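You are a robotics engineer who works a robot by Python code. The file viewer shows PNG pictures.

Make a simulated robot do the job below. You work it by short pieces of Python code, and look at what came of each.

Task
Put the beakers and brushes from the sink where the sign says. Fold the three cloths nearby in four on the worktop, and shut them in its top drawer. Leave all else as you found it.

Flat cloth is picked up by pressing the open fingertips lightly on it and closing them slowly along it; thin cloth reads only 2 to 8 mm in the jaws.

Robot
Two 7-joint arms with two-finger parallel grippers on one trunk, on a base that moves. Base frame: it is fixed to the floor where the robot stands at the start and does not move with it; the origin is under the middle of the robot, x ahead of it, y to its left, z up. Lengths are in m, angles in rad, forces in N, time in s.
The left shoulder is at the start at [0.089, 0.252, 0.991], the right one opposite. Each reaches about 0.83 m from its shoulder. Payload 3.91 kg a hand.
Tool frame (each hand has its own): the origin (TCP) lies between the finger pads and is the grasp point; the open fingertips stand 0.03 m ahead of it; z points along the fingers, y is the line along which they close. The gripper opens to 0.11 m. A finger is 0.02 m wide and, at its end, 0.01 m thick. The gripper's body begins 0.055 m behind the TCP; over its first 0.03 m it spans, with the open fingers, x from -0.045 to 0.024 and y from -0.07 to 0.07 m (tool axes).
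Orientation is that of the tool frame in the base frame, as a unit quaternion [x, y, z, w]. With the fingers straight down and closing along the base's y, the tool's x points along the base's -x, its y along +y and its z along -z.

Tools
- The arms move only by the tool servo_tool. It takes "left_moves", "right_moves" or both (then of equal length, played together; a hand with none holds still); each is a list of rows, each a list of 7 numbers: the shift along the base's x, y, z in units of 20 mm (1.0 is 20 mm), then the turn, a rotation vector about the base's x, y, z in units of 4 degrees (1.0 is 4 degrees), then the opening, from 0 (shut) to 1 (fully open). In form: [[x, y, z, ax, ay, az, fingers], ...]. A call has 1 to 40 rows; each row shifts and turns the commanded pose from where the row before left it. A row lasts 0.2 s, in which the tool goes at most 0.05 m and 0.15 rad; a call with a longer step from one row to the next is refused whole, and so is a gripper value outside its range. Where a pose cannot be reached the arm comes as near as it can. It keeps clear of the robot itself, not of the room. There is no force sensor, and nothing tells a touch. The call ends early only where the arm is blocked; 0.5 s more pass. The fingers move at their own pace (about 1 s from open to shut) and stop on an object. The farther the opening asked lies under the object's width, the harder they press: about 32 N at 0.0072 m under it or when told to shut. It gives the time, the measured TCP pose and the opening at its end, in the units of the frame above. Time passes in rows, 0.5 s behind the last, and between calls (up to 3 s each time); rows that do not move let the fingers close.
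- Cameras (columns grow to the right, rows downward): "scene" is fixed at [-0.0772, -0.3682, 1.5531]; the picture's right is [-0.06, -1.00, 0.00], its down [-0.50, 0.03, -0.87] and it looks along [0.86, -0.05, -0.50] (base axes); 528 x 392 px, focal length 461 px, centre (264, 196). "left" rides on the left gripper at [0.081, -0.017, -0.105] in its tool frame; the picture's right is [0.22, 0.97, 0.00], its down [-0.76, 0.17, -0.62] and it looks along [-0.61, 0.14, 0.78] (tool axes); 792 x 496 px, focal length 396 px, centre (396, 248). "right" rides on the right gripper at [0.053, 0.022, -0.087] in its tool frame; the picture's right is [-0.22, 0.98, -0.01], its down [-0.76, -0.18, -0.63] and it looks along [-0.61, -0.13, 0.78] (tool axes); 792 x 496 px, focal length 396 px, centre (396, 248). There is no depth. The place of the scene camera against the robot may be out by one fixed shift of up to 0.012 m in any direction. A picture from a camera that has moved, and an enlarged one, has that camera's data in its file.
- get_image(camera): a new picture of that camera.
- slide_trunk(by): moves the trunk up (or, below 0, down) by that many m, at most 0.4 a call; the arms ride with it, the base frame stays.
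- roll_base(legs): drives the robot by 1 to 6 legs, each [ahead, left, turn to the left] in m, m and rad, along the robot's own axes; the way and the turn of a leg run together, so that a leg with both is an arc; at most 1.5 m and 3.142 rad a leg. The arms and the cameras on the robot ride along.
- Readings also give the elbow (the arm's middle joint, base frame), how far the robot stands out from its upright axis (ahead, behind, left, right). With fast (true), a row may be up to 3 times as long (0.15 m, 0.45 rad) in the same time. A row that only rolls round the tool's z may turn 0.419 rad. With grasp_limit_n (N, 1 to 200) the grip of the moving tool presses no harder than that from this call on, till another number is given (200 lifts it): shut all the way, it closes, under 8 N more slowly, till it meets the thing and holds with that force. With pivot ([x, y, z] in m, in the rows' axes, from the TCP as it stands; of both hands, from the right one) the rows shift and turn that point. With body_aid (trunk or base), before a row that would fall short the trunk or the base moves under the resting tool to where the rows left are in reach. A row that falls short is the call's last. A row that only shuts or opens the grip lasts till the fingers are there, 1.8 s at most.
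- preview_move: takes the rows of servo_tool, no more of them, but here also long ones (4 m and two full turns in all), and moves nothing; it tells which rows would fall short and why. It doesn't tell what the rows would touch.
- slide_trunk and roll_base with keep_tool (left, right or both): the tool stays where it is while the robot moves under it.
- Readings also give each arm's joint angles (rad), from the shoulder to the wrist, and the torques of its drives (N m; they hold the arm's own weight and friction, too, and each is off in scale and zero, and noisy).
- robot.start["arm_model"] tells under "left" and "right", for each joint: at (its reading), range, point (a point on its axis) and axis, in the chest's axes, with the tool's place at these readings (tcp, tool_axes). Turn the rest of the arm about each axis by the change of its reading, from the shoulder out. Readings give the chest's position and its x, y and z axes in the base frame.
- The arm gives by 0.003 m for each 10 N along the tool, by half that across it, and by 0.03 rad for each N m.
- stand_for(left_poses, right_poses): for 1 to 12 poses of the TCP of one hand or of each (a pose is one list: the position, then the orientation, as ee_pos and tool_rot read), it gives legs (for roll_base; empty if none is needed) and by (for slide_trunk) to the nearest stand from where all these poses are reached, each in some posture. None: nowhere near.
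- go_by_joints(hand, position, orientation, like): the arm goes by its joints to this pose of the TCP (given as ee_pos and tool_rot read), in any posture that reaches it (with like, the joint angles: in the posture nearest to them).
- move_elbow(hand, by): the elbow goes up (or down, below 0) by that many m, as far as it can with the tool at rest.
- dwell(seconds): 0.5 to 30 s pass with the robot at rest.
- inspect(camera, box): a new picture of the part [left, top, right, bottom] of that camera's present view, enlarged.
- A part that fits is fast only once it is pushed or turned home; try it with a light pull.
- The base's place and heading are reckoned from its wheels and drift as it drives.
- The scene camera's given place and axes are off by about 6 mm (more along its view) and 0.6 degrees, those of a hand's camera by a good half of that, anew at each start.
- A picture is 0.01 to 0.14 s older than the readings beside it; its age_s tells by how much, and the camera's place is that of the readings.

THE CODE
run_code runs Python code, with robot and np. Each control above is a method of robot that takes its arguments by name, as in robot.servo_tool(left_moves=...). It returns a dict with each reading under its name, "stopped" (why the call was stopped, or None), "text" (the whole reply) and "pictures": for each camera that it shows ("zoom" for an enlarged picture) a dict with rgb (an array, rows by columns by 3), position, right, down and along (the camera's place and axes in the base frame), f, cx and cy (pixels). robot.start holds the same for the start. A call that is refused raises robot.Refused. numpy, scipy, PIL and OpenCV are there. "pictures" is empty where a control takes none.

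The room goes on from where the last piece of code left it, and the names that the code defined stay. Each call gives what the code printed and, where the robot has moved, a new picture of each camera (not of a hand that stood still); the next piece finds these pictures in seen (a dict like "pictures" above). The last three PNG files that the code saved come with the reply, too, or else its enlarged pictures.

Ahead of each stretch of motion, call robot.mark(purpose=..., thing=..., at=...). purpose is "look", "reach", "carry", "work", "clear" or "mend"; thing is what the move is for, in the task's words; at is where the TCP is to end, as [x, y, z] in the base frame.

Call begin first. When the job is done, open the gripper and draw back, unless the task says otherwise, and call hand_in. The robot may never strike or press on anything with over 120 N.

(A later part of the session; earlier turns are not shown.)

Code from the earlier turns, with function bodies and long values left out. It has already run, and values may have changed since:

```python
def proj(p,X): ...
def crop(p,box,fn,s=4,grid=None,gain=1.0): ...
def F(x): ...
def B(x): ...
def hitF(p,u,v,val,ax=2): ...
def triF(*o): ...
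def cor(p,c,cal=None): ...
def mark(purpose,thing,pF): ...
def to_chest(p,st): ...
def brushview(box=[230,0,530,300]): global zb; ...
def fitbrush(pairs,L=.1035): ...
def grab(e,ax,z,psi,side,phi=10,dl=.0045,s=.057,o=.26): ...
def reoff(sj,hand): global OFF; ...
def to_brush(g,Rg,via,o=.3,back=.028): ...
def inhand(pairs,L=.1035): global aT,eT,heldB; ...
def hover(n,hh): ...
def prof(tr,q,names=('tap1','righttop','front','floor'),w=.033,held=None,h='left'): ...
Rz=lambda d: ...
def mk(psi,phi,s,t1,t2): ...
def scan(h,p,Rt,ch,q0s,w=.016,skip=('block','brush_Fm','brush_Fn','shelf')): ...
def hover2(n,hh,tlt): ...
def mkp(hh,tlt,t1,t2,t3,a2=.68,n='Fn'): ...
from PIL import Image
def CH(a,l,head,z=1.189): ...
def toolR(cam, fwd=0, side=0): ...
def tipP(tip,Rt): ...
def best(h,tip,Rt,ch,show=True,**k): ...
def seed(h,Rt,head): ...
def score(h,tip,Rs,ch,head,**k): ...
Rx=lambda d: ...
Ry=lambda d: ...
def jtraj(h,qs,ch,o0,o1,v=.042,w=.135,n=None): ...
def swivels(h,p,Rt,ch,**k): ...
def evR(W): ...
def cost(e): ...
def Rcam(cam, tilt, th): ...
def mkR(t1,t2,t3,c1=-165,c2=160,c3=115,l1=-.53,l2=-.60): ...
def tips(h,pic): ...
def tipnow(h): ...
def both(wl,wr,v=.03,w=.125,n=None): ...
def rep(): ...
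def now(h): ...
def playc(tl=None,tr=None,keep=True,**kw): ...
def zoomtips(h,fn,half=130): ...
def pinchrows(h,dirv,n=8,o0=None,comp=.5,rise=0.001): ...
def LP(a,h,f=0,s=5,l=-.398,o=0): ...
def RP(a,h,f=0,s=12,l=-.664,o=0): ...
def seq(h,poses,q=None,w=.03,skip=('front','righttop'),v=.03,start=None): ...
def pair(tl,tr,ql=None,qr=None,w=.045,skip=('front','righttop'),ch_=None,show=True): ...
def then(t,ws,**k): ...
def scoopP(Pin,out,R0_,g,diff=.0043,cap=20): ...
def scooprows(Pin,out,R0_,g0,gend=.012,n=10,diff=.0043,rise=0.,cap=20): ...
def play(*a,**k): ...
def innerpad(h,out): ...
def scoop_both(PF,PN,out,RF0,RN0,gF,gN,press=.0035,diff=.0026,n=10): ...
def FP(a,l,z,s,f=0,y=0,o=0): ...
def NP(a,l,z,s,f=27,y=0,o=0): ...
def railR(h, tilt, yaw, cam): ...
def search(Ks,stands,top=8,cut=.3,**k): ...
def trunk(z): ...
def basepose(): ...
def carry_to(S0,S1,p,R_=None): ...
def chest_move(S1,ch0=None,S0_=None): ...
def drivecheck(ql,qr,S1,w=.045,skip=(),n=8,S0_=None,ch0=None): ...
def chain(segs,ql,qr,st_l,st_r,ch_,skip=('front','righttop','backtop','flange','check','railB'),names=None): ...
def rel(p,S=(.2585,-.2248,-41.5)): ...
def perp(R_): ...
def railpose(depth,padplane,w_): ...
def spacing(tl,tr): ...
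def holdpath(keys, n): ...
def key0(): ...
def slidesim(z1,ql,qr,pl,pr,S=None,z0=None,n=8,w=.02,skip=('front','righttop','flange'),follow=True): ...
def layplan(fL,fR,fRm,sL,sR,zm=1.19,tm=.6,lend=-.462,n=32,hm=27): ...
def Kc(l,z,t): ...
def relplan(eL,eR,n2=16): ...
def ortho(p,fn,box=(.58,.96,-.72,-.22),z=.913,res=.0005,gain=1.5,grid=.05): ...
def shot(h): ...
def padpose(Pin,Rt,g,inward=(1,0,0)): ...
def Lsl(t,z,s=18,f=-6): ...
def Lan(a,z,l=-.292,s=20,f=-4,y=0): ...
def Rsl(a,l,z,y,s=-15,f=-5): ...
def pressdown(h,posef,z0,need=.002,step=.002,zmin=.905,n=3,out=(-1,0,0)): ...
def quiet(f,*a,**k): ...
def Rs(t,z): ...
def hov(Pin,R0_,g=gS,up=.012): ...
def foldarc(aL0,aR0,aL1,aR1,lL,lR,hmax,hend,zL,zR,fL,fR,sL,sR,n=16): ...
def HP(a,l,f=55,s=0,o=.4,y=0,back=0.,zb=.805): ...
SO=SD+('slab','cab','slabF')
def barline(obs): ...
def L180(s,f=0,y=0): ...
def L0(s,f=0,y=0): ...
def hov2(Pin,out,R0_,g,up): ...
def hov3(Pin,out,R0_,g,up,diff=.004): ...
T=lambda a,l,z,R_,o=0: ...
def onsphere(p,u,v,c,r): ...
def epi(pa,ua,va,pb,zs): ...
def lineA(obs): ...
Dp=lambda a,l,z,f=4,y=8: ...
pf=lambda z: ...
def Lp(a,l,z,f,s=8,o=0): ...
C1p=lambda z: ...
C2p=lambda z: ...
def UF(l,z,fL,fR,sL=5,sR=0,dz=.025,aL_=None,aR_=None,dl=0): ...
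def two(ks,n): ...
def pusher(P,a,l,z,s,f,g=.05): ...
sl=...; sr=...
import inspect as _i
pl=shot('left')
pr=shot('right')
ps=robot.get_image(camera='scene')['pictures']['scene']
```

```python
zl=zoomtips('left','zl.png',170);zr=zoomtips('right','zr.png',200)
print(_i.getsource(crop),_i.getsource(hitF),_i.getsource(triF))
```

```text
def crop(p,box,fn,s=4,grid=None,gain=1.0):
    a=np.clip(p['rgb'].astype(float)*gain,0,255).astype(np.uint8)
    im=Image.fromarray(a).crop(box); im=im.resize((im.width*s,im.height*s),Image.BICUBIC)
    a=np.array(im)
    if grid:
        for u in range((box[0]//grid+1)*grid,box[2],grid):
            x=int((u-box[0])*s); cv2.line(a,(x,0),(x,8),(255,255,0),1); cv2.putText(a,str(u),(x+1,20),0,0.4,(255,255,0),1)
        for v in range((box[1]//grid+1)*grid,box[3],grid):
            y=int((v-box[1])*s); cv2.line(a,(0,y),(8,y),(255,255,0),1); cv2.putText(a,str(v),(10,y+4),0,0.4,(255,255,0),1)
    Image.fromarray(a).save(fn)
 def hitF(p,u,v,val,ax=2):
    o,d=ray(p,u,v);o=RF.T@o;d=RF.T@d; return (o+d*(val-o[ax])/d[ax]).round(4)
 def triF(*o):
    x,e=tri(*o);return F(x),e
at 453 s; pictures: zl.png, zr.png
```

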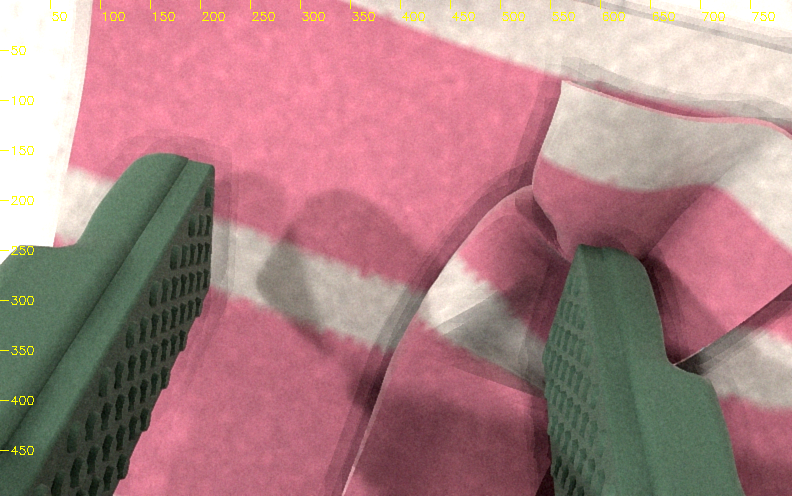

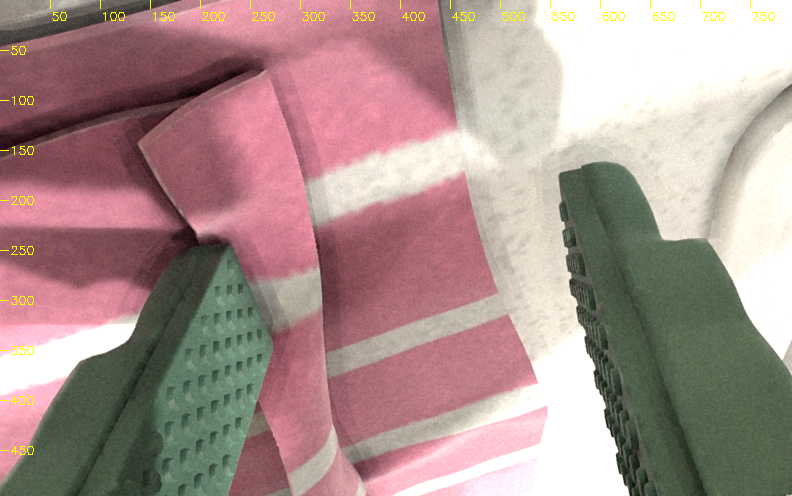

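```python
pr=shot('right');crop(pr,(0,0,792,496),'r0.png',1,50,1.6)
for X in[(.70,-.39,.92),(.755,-.405,.92),(.805,-.41,.92),(.88,-.43,.92)]:print(proj(pr,B(np.array(X))))
z2=robot.inspect(camera='right',box=[290,250,530,400])['pictures']['zoom'];z2c=cor(z2,'right')
crop(z2,(0,0,z2['rgb'].shape[1],z2['rgb'].shape[0]),'r1.png',1,50,1.7);print(F(np.array(pr['position'])))
```

```text
[321.84571546 192.4712976 ]
[334.1340361  255.95575636]
[353.65284791 285.52882461]
[357.71650516 319.39610138]
[ 0.5766 -0.3649  1.0051]
at 453 s; pictures: r0.png, r1.png
```

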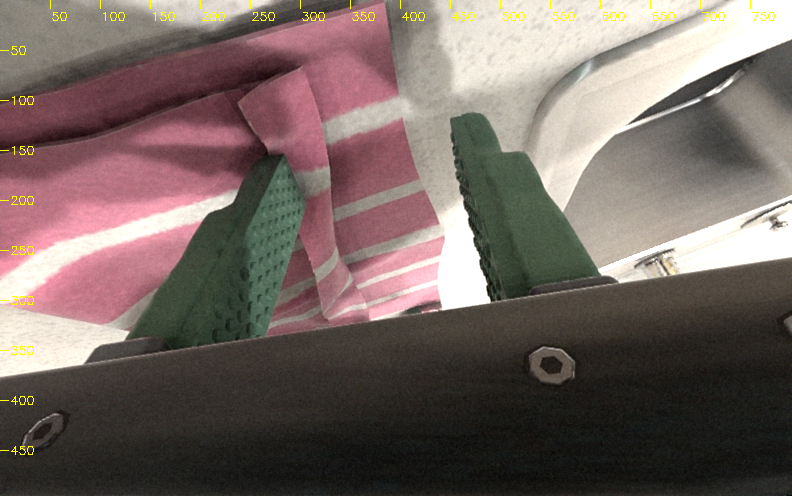

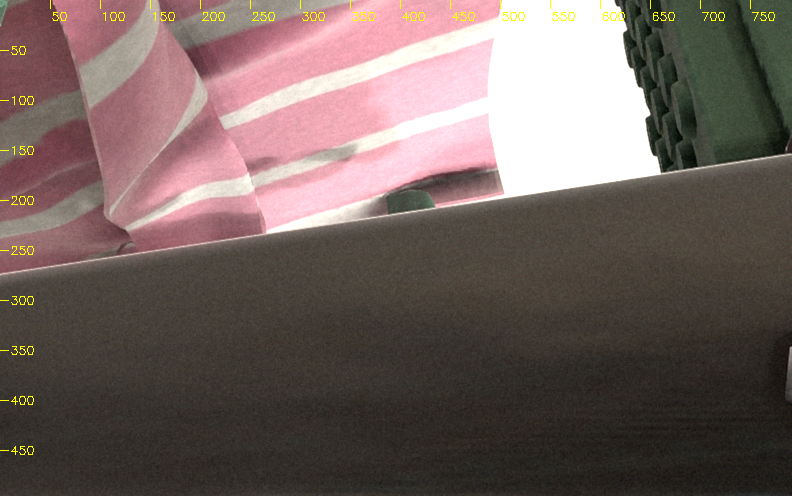

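```python
for nose,edge in[((155,35),(84,92)),((202,88),(108,215)),((248,186),(128,228))]:
    N_=hitF(z2c,*nose,.919);E_=hitF(z2c,*edge,N_[0],0);print(N_,E_,np.linalg.norm(N_-E_).round(4))
print(hitF(pr,315,180,.919),hitF(pr,330,178,.92),hitF(pr,303,68,.92),hitF(pr,238,101,.921))
print(SO)
for f in(30,20,12):
  tr=then([now('right')],[pusher(NP,.69,-.405,.940,-9,27),T(*[.755,-.412,.938],NP(0,0,0,0,f)[1],.045/.11),T(.765,-.414,.923,NP(0,0,0,0,f)[1],.045/.11)],n=8)
  pair(None,tr,skip=SO)
```

```text
[ 0.7635 -0.4062  0.919 ] [ 0.7635 -0.4197  0.9235] 0.0142
[ 0.792  -0.4072  0.919 ] [ 0.792  -0.4299  0.9345] 0.0275
[ 0.8576 -0.4169  0.919 ] [ 0.8576 -0.446   0.9177] 0.0291
[ 0.6927 -0.3895  0.919 ] [ 0.6937 -0.3843  0.92  ] [ 0.6474 -0.3743  0.92  ] [ 0.6478 -0.3927  0.921 ]
('front', 'righttop', 'flange', 'floor', 'lefttop', 'slab', 'cab', 'slabF')
left 8 [1.54, 0.14, -1.64, 0.99, -2.21, 1.48, 1.5] 0.165 ('tap1', 'elbow', 0) b 0.152 mg 0.52 err 0.000 q4 0.99-0.99
right 8 [1.22, 0.11, -1.27, 1.42, 0.71, -1.27, 0.62] 0.082 ('towel', 'elbow', 0) b 0.134 mg 0.51 err 0.000 q4 1.42-1.80
 apart 0.004 at row 5
left 8 [1.54, 0.14, -1.64, 0.99, -2.21, 1.48, 1.5] 0.165 ('tap1', 'elbow', 0) b 0.152 mg 0.52 err 0.000 q4 0.99-0.99
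right 8 [1.29, 0.02, -1.26, 1.25, 0.86, -1.38, 0.53] 0.082 ('towel', 'elbow', 0) b 0.132 mg 0.43 err 0.000 q4 1.25-1.80
 apart -0.026 at row 7
left 8 [1.54, 0.14, -1.64, 0.99, -2.21, 1.48, 1.5] 0.165 ('tap1', 'elbow', 0) b 0.152 mg 0.52 err 0.000 q4 0.99-0.99
right 8 [1.34, -0.06, -1.25, 1.07, 0.96, -1.47, 0.45] 0.082 ('towel', 'elbow', 0) b 0.129 mg 0.34 err 0.000 q4 1.07-1.80
 apart -0.051 at row 7
at 453 s; pictures: none, as the robot has not moved
```

```python
for f,s in((29,0),(33,0),(25,0),(29,4)):
  tl=then([now('left')],[pusher(FP,.880,-.440,.936,-7,29),FP(.897,-.462,.940,s,f,0,.03/.11),FP(.897,-.468,.919,s,f,0,.03/.11)],n=8)
  print(f,s);pair(tl,None,skip=SO)
tl=then([now('left')],[pusher(FP,.880,-.438,.936,-7,29),FP(.895,-.458,.942,0,30,0,.034/.11)],n=5)
mark('mend','pink cloth far corner',np.array([.897,-.462,.94]))
r=playc(tl,None);rep()
pl=shot('left');ortho(pl,'l.png',box=(.78,.98,-.56,-.30),z=.916,res=.0003);zl=zoomtips('left','zl.png',170)
pr=shot('right');z2=robot.inspect(camera='right',box=[250,200,490,350])['pictures']['zoom'];z2c=cor(z2,'right')
crop(z2,(0,0,z2['rgb'].shape[1],z2['rgb'].shape[0]),'r1.png',1,50,1.7)
```

```text
29 0
left 8 [1.52, -0.02, -1.59, 0.66, -2.21, 1.27, 1.42] 0.160 ('tap1', 'elbow', 1) b 0.138 mg 0.38 err 0.000 q4 0.66-1.01
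right 8 [1.07, 0.28, -1.2, 1.82, 0.76, -1.31, 0.8] 0.078 ('dL', 'hand', 0) b 0.140 mg 0.68 err 0.000 q4 1.82-1.82
 apart 0.061 at row 7
33 0
left 8 [1.51, -0.0, -1.63, 0.73, -2.28, 1.27, 1.5] 0.160 ('tap1', 'elbow', 1) b 0.139 mg 0.40 err 0.000 q4 0.73-1.01
right 8 [1.07, 0.28, -1.2, 1.82, 0.76, -1.31, 0.8] 0.078 ('dL', 'hand', 0) b 0.140 mg 0.68 err 0.000 q4 1.82-1.82
 apart 0.052 at row 7
25 0
left 8 [1.52, -0.05, -1.55, 0.56, -2.15, 1.27, 1.32] 0.160 ('tap1', 'elbow', 1) b 0.136 mg 0.35 err 0.000 q4 0.56-1.01
right 8 [1.07, 0.28, -1.2, 1.82, 0.76, -1.31, 0.8] 0.078 ('dL', 'hand', 0) b 0.140 mg 0.68 err 0.000 q4 1.82-1.82
 apart 0.069 at row 0
29 4
left 8 [1.51, 0.05, -1.58, 0.78, -2.23, 1.24, 1.49] 0.159 ('tap1', 'elbow', 1) b 0.144 mg 0.45 err 0.000 q4 0.78-1.02
right 8 [1.07, 0.28, -1.2, 1.82, 0.76, -1.31, 0.8] 0.078 ('dL', 'hand', 0) b 0.140 mg 0.68 err 0.000 q4 1.82-1.82
 apart 0.067 at row 7
t 454.6 stopped None
left F [ 0.8814 -0.4587  0.9685] z [ 0.5  -0.   -0.87] y [ 0.   -1.    0.01] open 0.0342 q [1.55, 0.06, -1.58, 0.82, -2.22, 1.34, 1.48] elb [ 0.7  -0.17  1.18]
right F [ 0.6639 -0.3736  0.9575] z [ 0.5   0.19 -0.84] y [0.   0.97 0.23] open 0.0499 q [1.07, 0.28, -1.2, 1.82, 0.76, -1.31, 0.8] elb [ 0.33 -0.6   1.05]
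base F [ 0.2822 -0.1798] -34.1 chest [ 0.2737 -0.1738  1.2532] tilt 10.0 out [0.69, 0.28, 0.31, 0.39] [-0.503, 0.012]
 miss left [ 1.4 -0.7  0.5] 0.48
 tip left [ 0.8962 -0.4588  0.9424] tq [23.0, -1.4, 4.5, 1.3, -0.4, -0.2, -0.4]
 tip right [ 0.679  -0.3678  0.9322] tq [14.2, -2.3, 7.5, 5.3, -0.3, 0.5, -0.0]
at 455 s; pictures: scene, left, l.png, zl.png, r1.png
```

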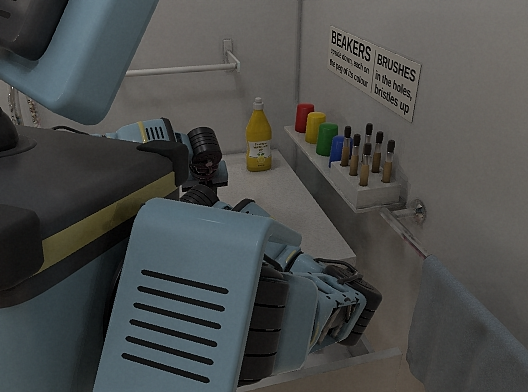

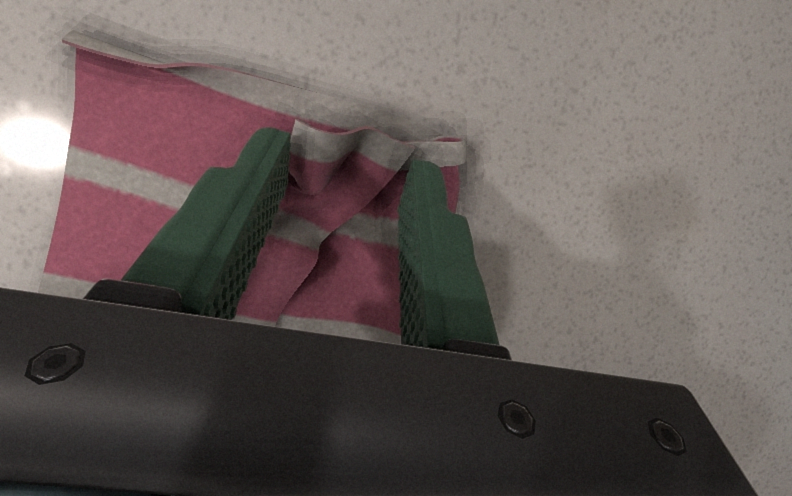

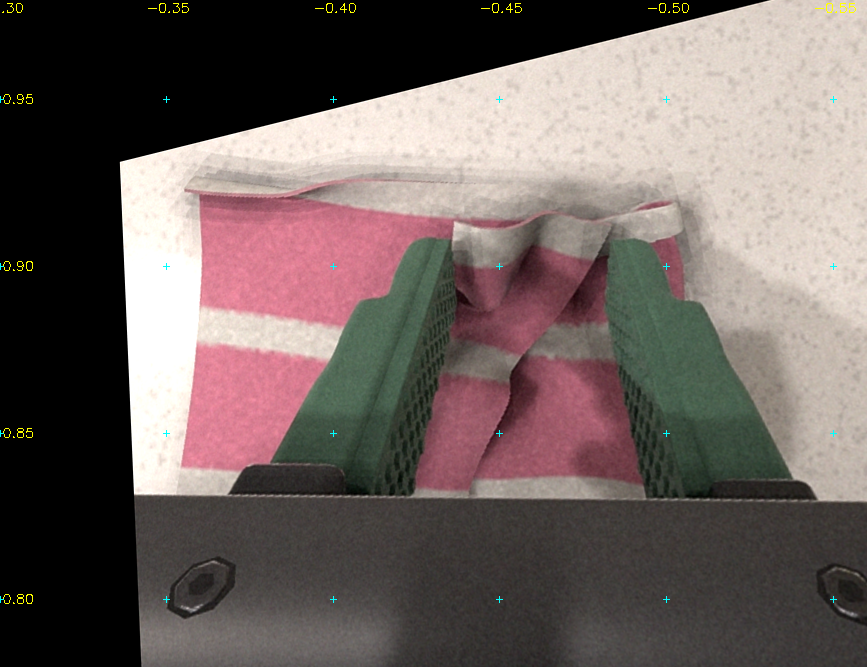

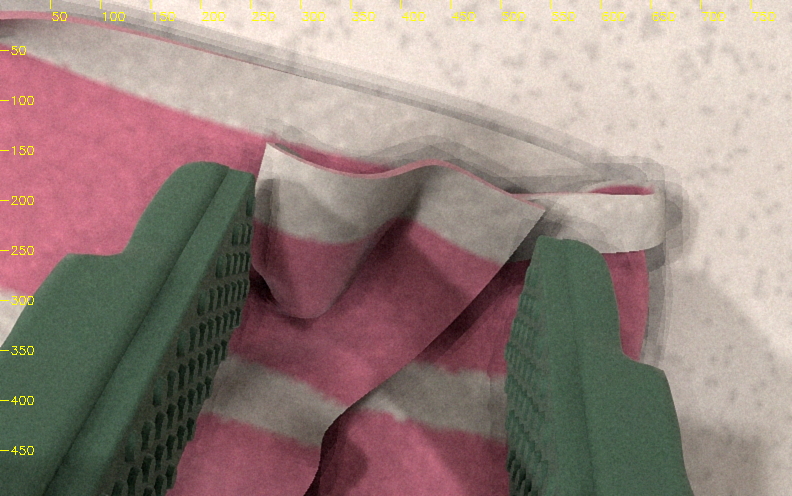

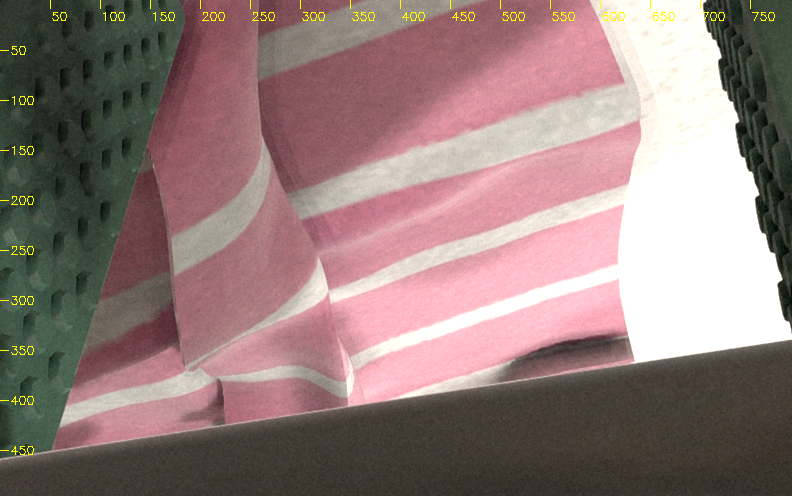

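```python
g=.029
tl=then([now('left')],[FP(.902,-.4675,.928,2,30,0,g/.11),FP(.902,-.4685,.9186,2,30,0,g/.11)],n=4)
mark('reach','pink cloth far corner',np.array([.887,-.468,.945]))
r=playc(tl,None);rep()
zl=zoomtips('left','zl.png',130)
```

```text
t 455.8 stopped None
left F [ 0.8882 -0.4679  0.9459] z [ 0.5  -0.03 -0.86] y [ 0.   -1.    0.04] open 0.0291 q [1.51, 0.01, -1.59, 0.7, -2.24, 1.24, 1.45] elb [ 0.68 -0.18  1.17]
right F [ 0.6638 -0.3736  0.9576] z [ 0.5   0.19 -0.84] y [0.   0.97 0.23] open 0.0499 q [1.07, 0.28, -1.2, 1.82, 0.76, -1.31, 0.8] elb [ 0.33 -0.6   1.05]
base F [ 0.2822 -0.1798] -34.1 chest [ 0.2735 -0.1737  1.2532] tilt 10.0 out [0.7, 0.28, 0.31, 0.39] [-0.503, 0.012]
 miss left [ 1.2 -0.3  1.3] 0.32
 tip left [ 0.9032 -0.4688  0.92  ] tq [21.3, -0.6, 4.5, 1.7, -0.2, -0.4, -0.3]
 tip right [ 0.6789 -0.3678  0.9323] tq [13.7, -2.3, 7.6, 5.2, -0.3, 0.6, -0.0]
at 456 s; pictures: scene, left, zl.png
```

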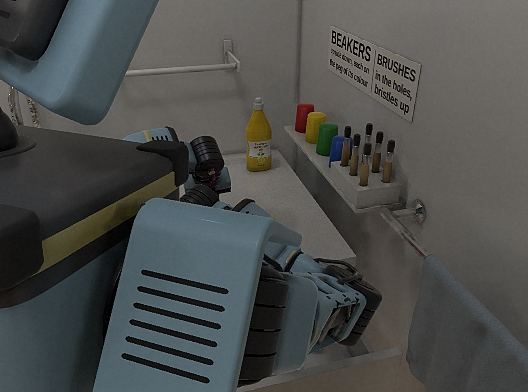

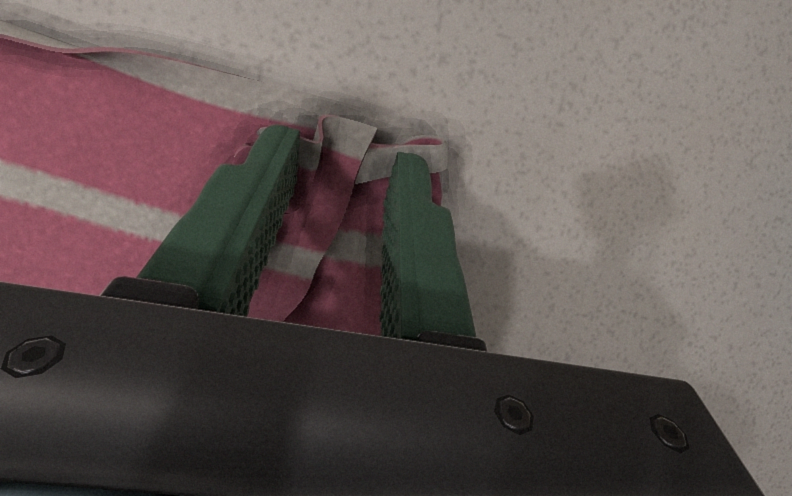

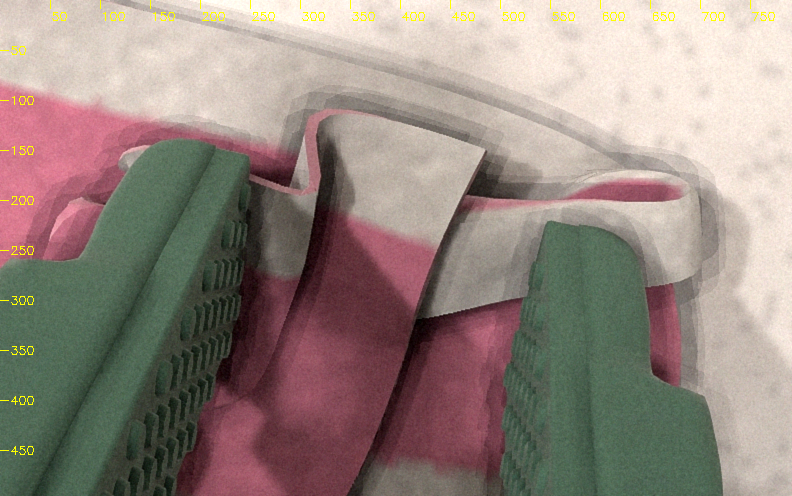

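```python
R0_=FP(0,0,0,0,30)[1];p0,Rn,_=now('left');Pin=p0+Rn[:,2]*.03+Rn[:,1]*np.sign(Rn[1,1])*g/2;print(Pin)
tl=scooprows(Pin,(0,-1,0),R0_,g,gend=.012,n=6,diff=-.002,rise=.001)
mark('work','pink cloth far corner',tl[-1][0])
r=playc(tl,None);rep()
zl=zoomtips('left','zl.png',130)
```

```text
[ 0.902      -0.45400883  0.91809396]
t 458.5 stopped None
left F [ 0.8883 -0.4574  0.9464] z [ 0.5  -0.11 -0.86] y [ 0.   -0.99  0.13] open 0.0013 q [1.5, 0.13, -1.58, 0.9, -2.27, 1.21, 1.56] elb [ 0.71 -0.15  1.17]
right F [ 0.6638 -0.3736  0.9575] z [ 0.5   0.19 -0.84] y [0.   0.97 0.23] open 0.0499 q [1.07, 0.28, -1.2, 1.82, 0.76, -1.31, 0.8] elb [ 0.33 -0.6   1.05]
base F [ 0.2822 -0.1798] -34.1 chest [ 0.2736 -0.1737  1.2532] tilt 10.0 out [0.69, 0.28, 0.33, 0.39] [-0.503, 0.012]
 miss left [ 1.3 -0.6  0.8] 0.28
 tip left [ 0.9034 -0.4606  0.9207] tq [22.1, -1.6, 4.7, 1.7, -0.3, -0.3, -0.4]
 tip right [ 0.6789 -0.3678  0.9322] tq [14.2, -2.3, 7.3, 5.1, -0.3, 0.6, 0.0]
at 459 s; pictures: scene, left, zl.png
```

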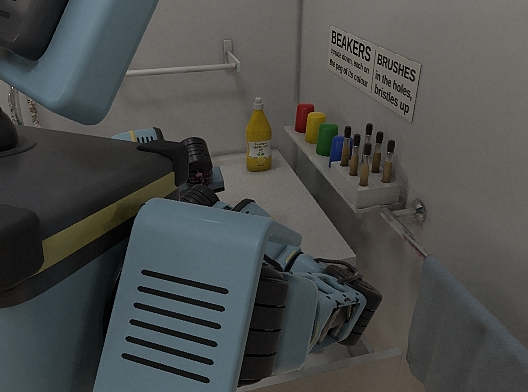

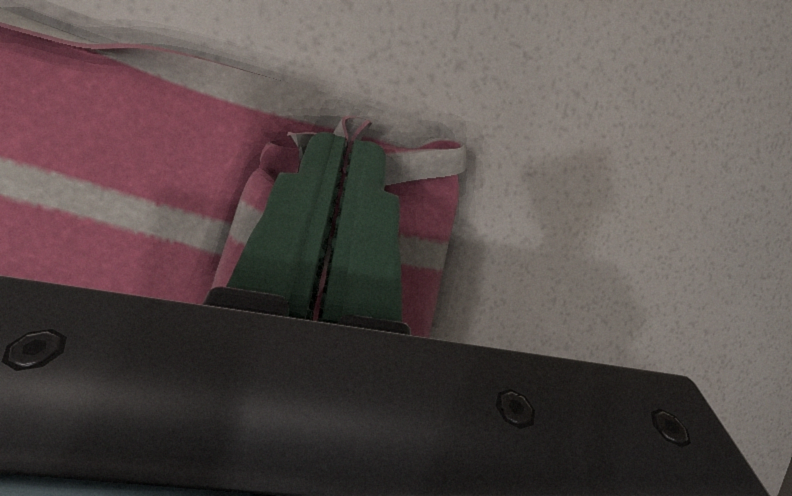

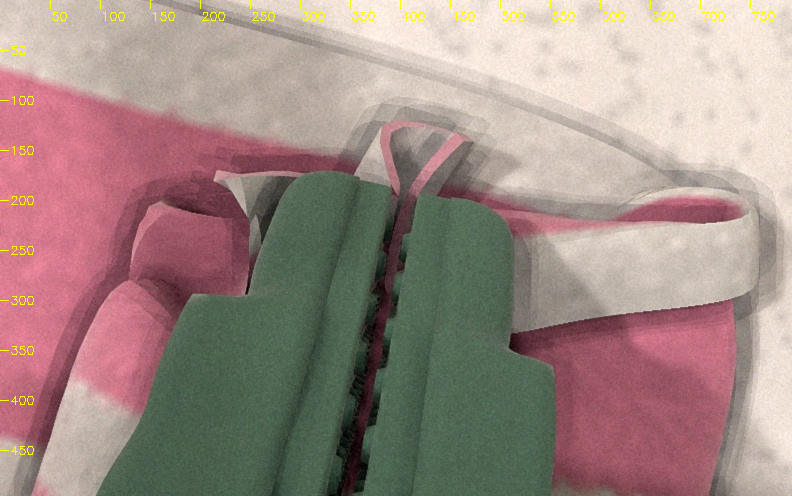

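```python
tl=then([now('left')],[FP(.903,-.452,.940,10,29),FP(.905,-.422,.955,16,26),FP(.908,-.388,.942,24,22)],n=8)
pair(tl,None,skip=SO)
mark('work','pink cloth far corner',tl[-1][0])
r=playc(tl,None);rep()
pl=shot('left');ortho(pl,'l.png',box=(.78,.98,-.56,-.30),z=.914,res=.0003)
pr=shot('right');crop(pr,(150,20,550,360),'r1.png',2,50,1.6)
```

```text
left 8 [1.44, 0.57, -1.46, 1.4, -2.19, 1.04, 1.62] 0.090 ('tap1', 'fore', 7) b 0.154 mg 0.56 err 0.000 q4 0.95-1.40
right 8 [1.07, 0.28, -1.2, 1.82, 0.76, -1.31, 0.8] 0.078 ('dL', 'hand', 0) b 0.140 mg 0.68 err 0.000 q4 1.82-1.82
 apart 0.082 at row 0
t 460.4 stopped None
left F [ 0.8983 -0.3774  0.9689] z [ 0.38 -0.38 -0.85] y [ 0.   -0.91  0.41] open 0.0013 q [1.45, 0.57, -1.47, 1.4, -2.18, 1.03, 1.63] elb [ 0.75 -0.01  1.17]
right F [ 0.6639 -0.3736  0.9575] z [ 0.5   0.19 -0.84] y [0.   0.97 0.23] open 0.0499 q [1.07, 0.28, -1.2, 1.82, 0.76, -1.3, 0.8] elb [ 0.33 -0.6   1.05]
base F [ 0.2821 -0.1798] -34.1 chest [ 0.2736 -0.1735  1.2533] tilt 10.0 out [0.65, 0.28, 0.48, 0.39] [-0.503, 0.012]
 miss left [ 1.6 -0.7  1.5] 0.37
 tip left [ 0.9096 -0.3887  0.9435] tq [19.3, 1.3, 8.0, 2.2, -0.3, -0.7, -0.2]
 tip right [ 0.679  -0.3678  0.9322] tq [14.4, -2.4, 7.5, 5.3, -0.3, 0.5, 0.0]
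at 461 s; pictures: scene, left, l.png, r1.png
```

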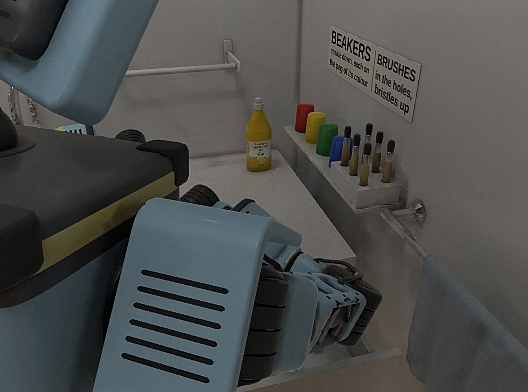

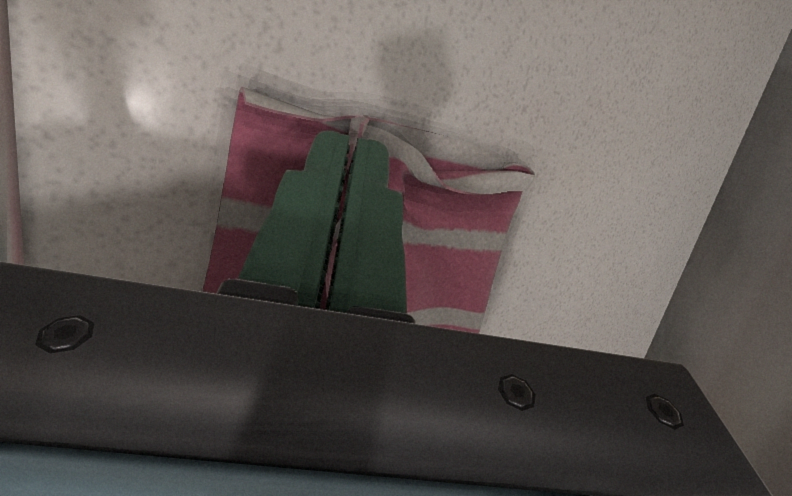

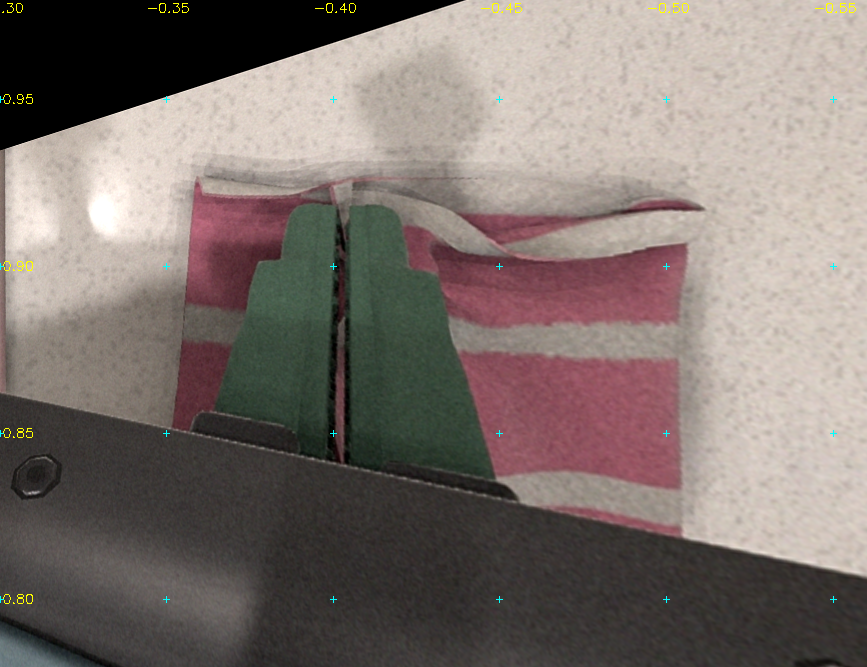

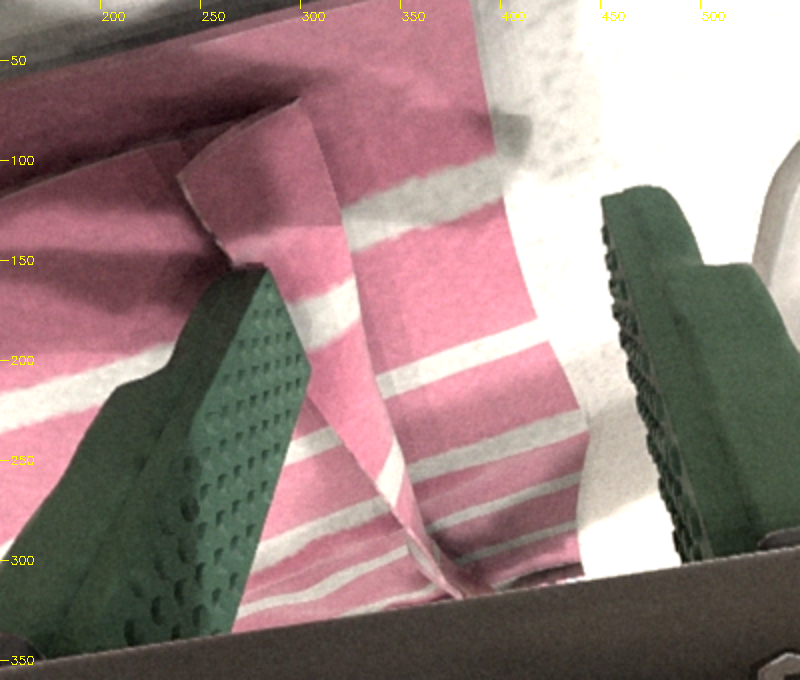

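```python
tr=then([now('right')],[pusher(NP,.685,-.396,.937,-10,29),pusher(NP,.712,-.412,.938,-4,27)],n=4)
tl=then([now('left')],[FP(.908,-.378,.942,26,22)],n=4)
pair(tl,tr,skip=SO)
mark('mend','pink cloth near hem',tr[-1][0])
r=playc(tl,tr);rep()
pr=shot('right');crop(pr,(150,0,550,340),'r1.png',2,50,1.6);ortho(pr,'r.png',box=(.58,.90,-.54,-.28),z=.919,res=.0004)
pl=shot('left');ortho(pl,'l.png',box=(.78,.98,-.56,-.30),z=.914,res=.0004)
```

```text
left 4 [1.43, 0.62, -1.46, 1.45, -2.19, 1.0, 1.65] 0.086 ('tap1', 'fore', 3) b 0.204 mg 0.67 err 0.000 q4 1.41-1.45
right 4 [1.19, 0.19, -1.24, 1.66, 0.77, -1.4, 0.73] 0.083 ('towel', 'elbow', 0) b 0.139 mg 0.59 err 0.000 q4 1.66-1.81
 apart 0.109 at row 3
t 462.2 stopped None
left F [ 0.8981 -0.366   0.968 ] z [ 0.38 -0.41 -0.83] y [ 0.   -0.9   0.45] open 0.0013 q [1.43, 0.62, -1.46, 1.45, -2.2, 1.0, 1.65] elb [0.75 0.01 1.16]
right F [ 0.6978 -0.3894  0.9669] z [ 0.45  0.07 -0.89] y [0.   1.   0.08] open 0.0499 q [1.18, 0.19, -1.23, 1.66, 0.76, -1.4, 0.73] elb [ 0.37 -0.58  1.08]
base F [ 0.2821 -0.1798] -34.1 chest [ 0.2737 -0.1736  1.2533] tilt 10.0 out [0.64, 0.28, 0.49, 0.36] [-0.503, 0.012]
 miss left [ 1.4 -0.2  1. ] 0.51
 miss right [-0.6 -0.5  0.5] 0.32
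 tip left [ 0.9094 -0.3783  0.9431] tq [19.2, 1.5, 7.2, 2.2, -0.2, -0.9, -0.4]
 tip right [ 0.7114 -0.3875  0.9402] tq [15.5, -2.2, 7.8, 4.9, -0.4, 0.4, 0.0]
at 463 s; pictures: scene, right, left, r1.png, r.png, l.png
```

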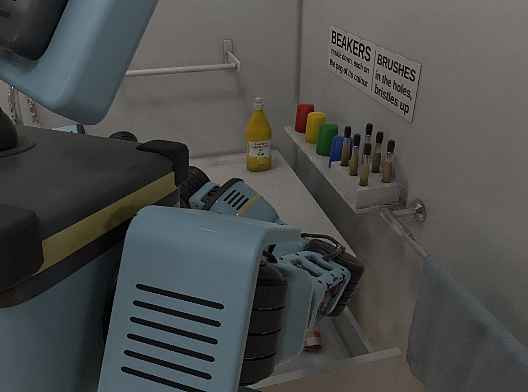

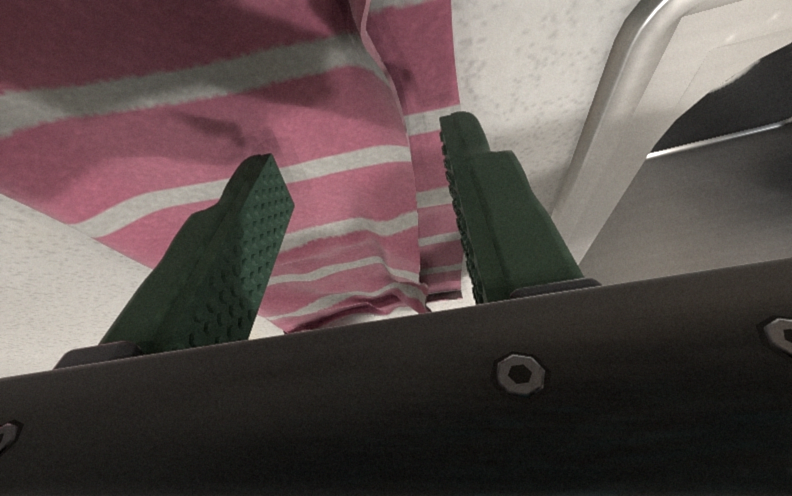

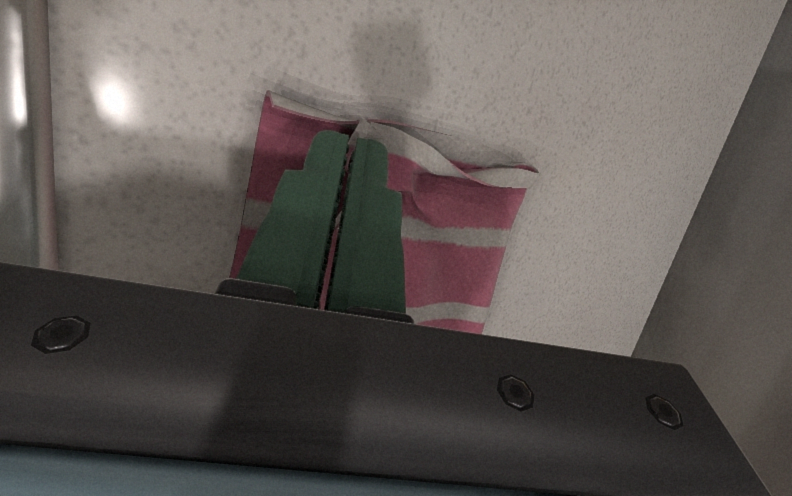

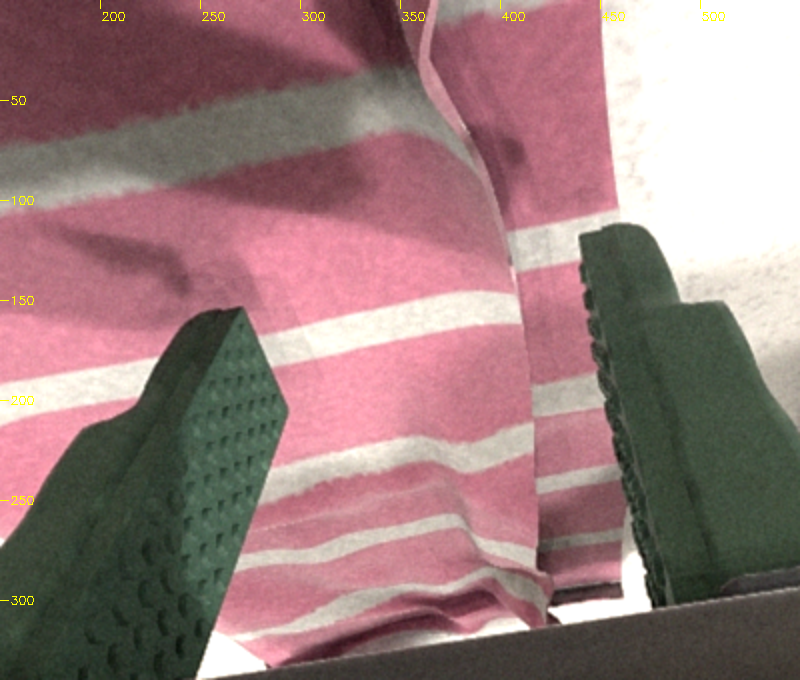

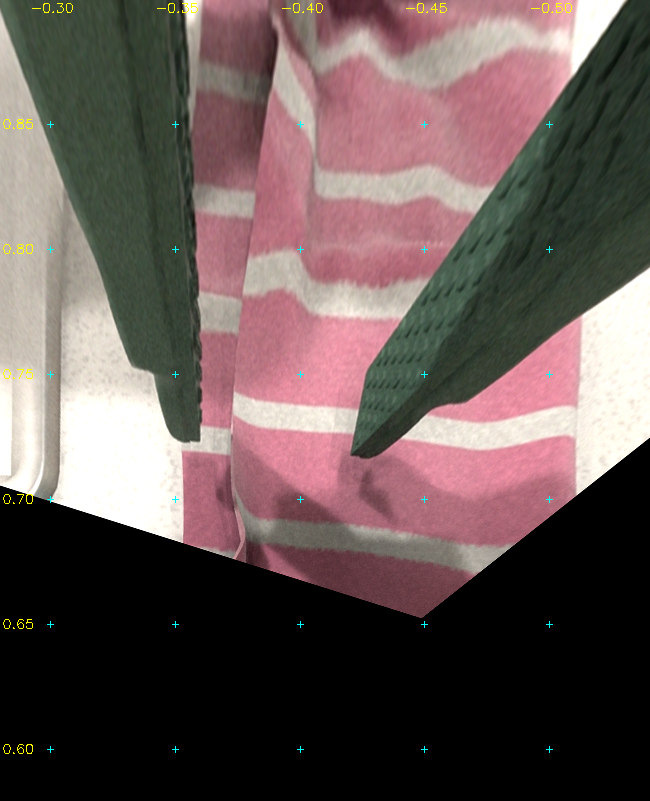

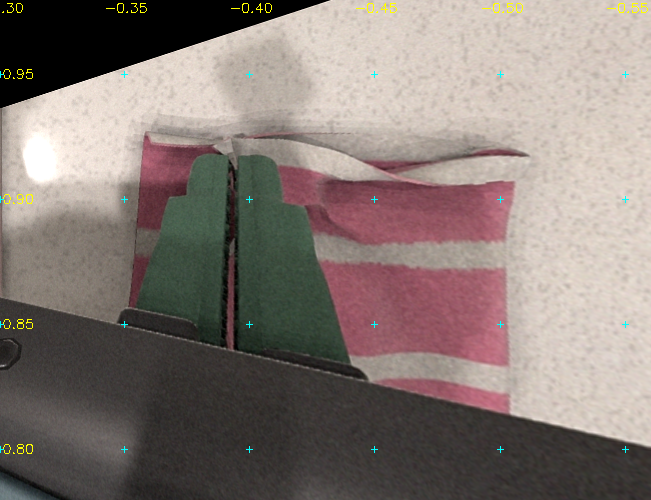

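```python
def padP(P,a,l,z,s,f,g,inw):
    t,Rt,_=P(a,l,z,s,f);return (padpose(t,Rt,g,inw),Rt,g/.11)
tl=then([now('left')],[FP(.9085,-.370,.933,31,21),FP(.909,-.366,.9245,34,20)],n=7)
tr=then([now('right')],[pusher(NP,.676,-.413,.937,-5,28),pusher(NP,.668,-.398,.930,-8,29),pusher(NP,.668,-.364,.9275,-10,30)],n=7)
pair(tl,tr,skip=SO)
mark('work','pink cloth top layer edge',tl[-1][0])
r=playc(tl,tr);rep()
pr=shot('right');crop(pr,(150,0,550,340),'r1.png',2,50,1.6);ortho(pr,'r.png',box=(.58,.90,-.54,-.28),z=.919,res=.0004)
pl=shot('left');ortho(pl,'l.png',box=(.78,.98,-.56,-.30),z=.914,res=.0004)
```

```text
left 7 [1.35, 0.7, -1.43, 1.49, -2.19, 0.82, 1.64] 0.076 ('tap1', 'fore', 6) b 0.210 mg 0.66 err 0.000 q4 1.46-1.49
right 7 [1.07, 0.23, -1.25, 1.87, 0.67, -1.38, 0.88] 0.076 ('dL', 'hand', 5) b 0.131 mg 0.59 err 0.000 q4 1.70-1.87
 apart 0.118 at row 0
t 464.8 stopped None
left F [ 0.9002 -0.3505  0.9483] z [ 0.35 -0.53 -0.78] y [ 0.   -0.83  0.56] open 0.0013 q [1.34, 0.7, -1.42, 1.48, -2.2, 0.82, 1.64] elb [0.75 0.04 1.15]
right F [ 0.6525 -0.3449  0.9578] z [ 0.5   0.15 -0.85] y [-0.    0.98  0.18] open 0.0499 q [1.07, 0.23, -1.25, 1.87, 0.68, -1.38, 0.88] elb [ 0.34 -0.58  1.05]
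base F [ 0.2822 -0.1798] -34.1 chest [ 0.2731 -0.1732  1.2539] tilt 9.8 out [0.64, 0.28, 0.51, 0.37] [-0.503, 0.012]
 miss left [ 1.4 -0.3  0.4] 0.43
 miss right [-0.5 -1.   0.4] 0.22
 tip left [ 0.9106 -0.3663  0.925 ] tq [18.8, 2.0, 7.5, 2.2, -0.1, -0.9, -0.4]
 tip right [ 0.6674 -0.3402  0.9322] tq [13.8, -3.2, 7.2, 5.4, -0.4, 0.4, 0.0]
at 466 s; pictures: scene, right, left, r1.png, r.png, l.png
```

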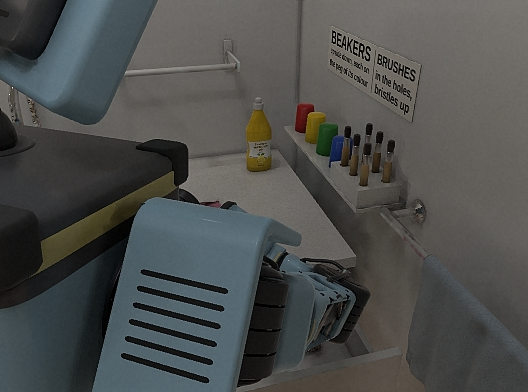

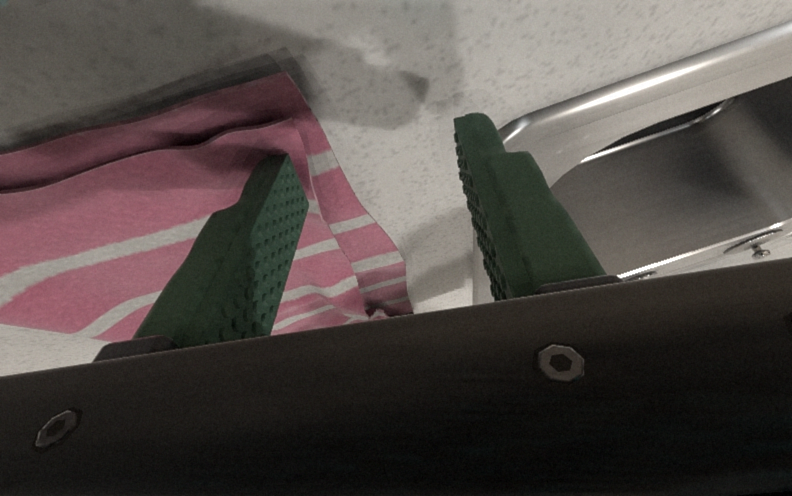

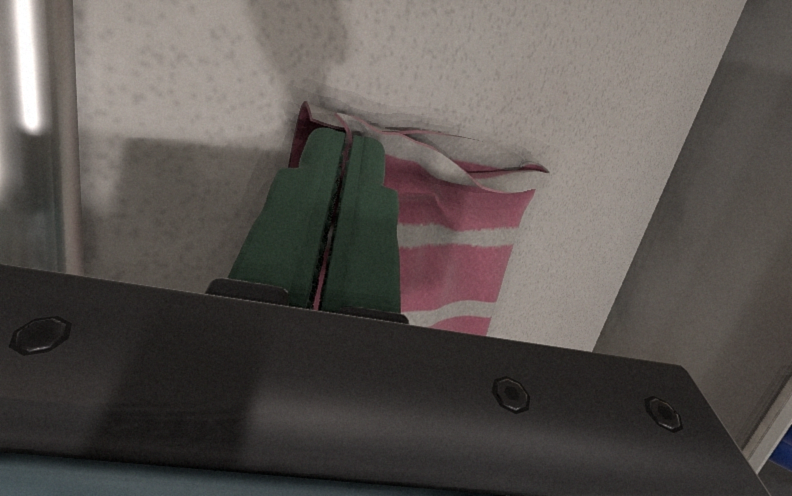

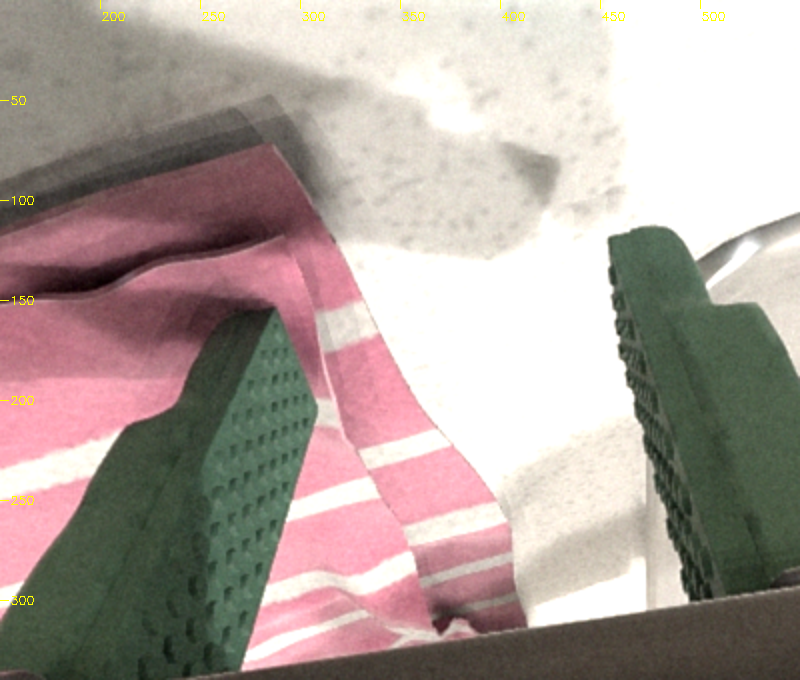

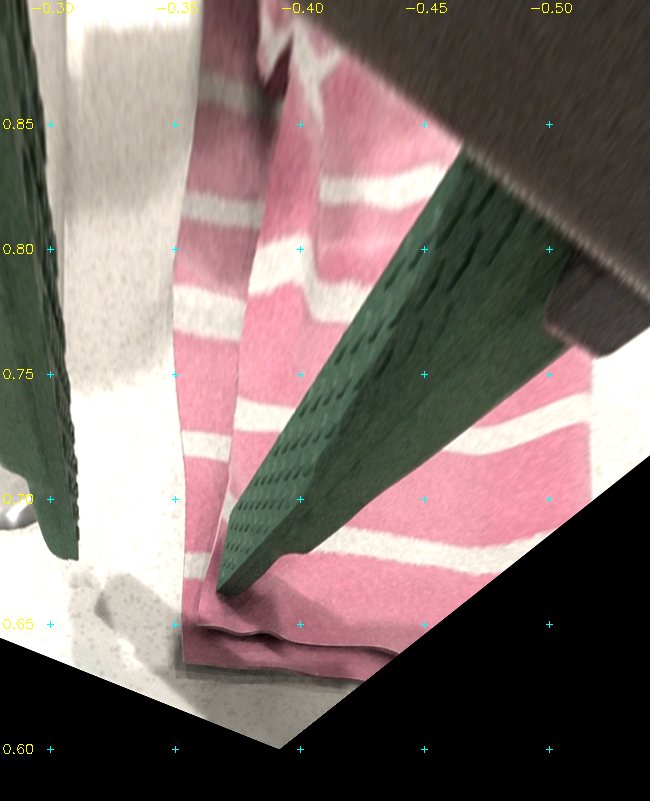

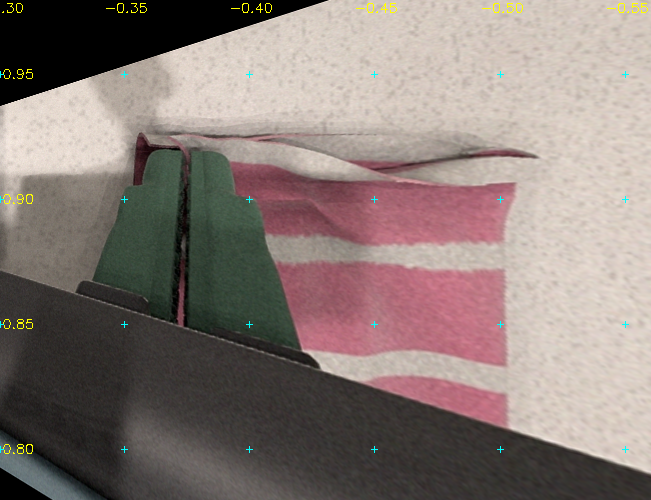

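```python
tl=then([now('left')],[padP(FP,.909,-.365,.926,26,20,.012,(0,1,0)),padP(FP,.909,-.360,.927,14,20,.028,(0,1,0))],n=4)
tl=tl+then(tl,[padP(FP,.907,-.336,.928,6,20,.03,(0,1,0)),padP(FP,.900,-.318,.936,4,20,.032,(0,1,0)),FP(.868,-.345,.99,6,16,0,.34)],n=7)
tr=then([now('right')],[pusher(NP,.666,-.360,.94,-9,29),NP(.66,-.385,.985,-8,24,0,.42)],n=11)
pair(tl,tr,skip=SO)
mark('clear','pink cloth',tl[-1][0])
r=playc(tl,tr,keep=False);rep()
pr=shot('right');ortho(pr,'r.png',box=(.58,.96,-.56,-.28),z=.919,res=.0005)
pl=shot('left');ortho(pl,'l.png',box=(.70,.98,-.56,-.28),z=.914,res=.0004)
```

```text
left 11 [1.6, 0.55, -1.5, 1.47, -1.97, 1.44, 1.55] 0.079 ('tap1', 'fore', 0) b 0.193 mg 0.57 err 0.000 q4 1.28-1.47
right 11 [1.19, 0.27, -1.16, 1.87, 0.9, -1.54, 0.8] 0.072 ('towel', 'elbow', 10) b 0.131 mg 0.47 err 0.000 q4 1.87-1.88
 apart 0.127 at row 5
t 468.7 stopped None
left F [ 0.8607 -0.3424  1.0193] z [ 0.28 -0.1  -0.96] y [ 0.   -0.99  0.11] open 0.0373 q [1.6, 0.55, -1.5, 1.47, -1.96, 1.43, 1.55] elb [ 0.76 -0.02  1.21]
right F [ 0.6472 -0.3887  1.0122] z [ 0.41  0.13 -0.9 ] y [0.   0.99 0.14] open 0.0467 q [1.19, 0.28, -1.16, 1.88, 0.9, -1.53, 0.81] elb [ 0.35 -0.61  1.09]
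base F [ 0.2821 -0.1798] -34.1 chest [ 0.2732 -0.1735  1.2537] tilt 9.9 out [0.61, 0.28, 0.47, 0.39] [-0.503, 0.012]
 miss left [ 0.9 -0.4  0.6] 0.17
 miss right [-0.6  0.1  0.1] 0.43
 tip left [ 0.869  -0.3455  0.9906] tq [20.3, -0.0, 7.2, 1.0, -0.2, -0.4, -0.3]
 tip right [ 0.6595 -0.3848  0.9851] tq [14.9, -1.6, 7.8, 4.4, -0.3, 0.4, -0.0]
at 469 s; pictures: scene, right, left, r.png, l.png
```

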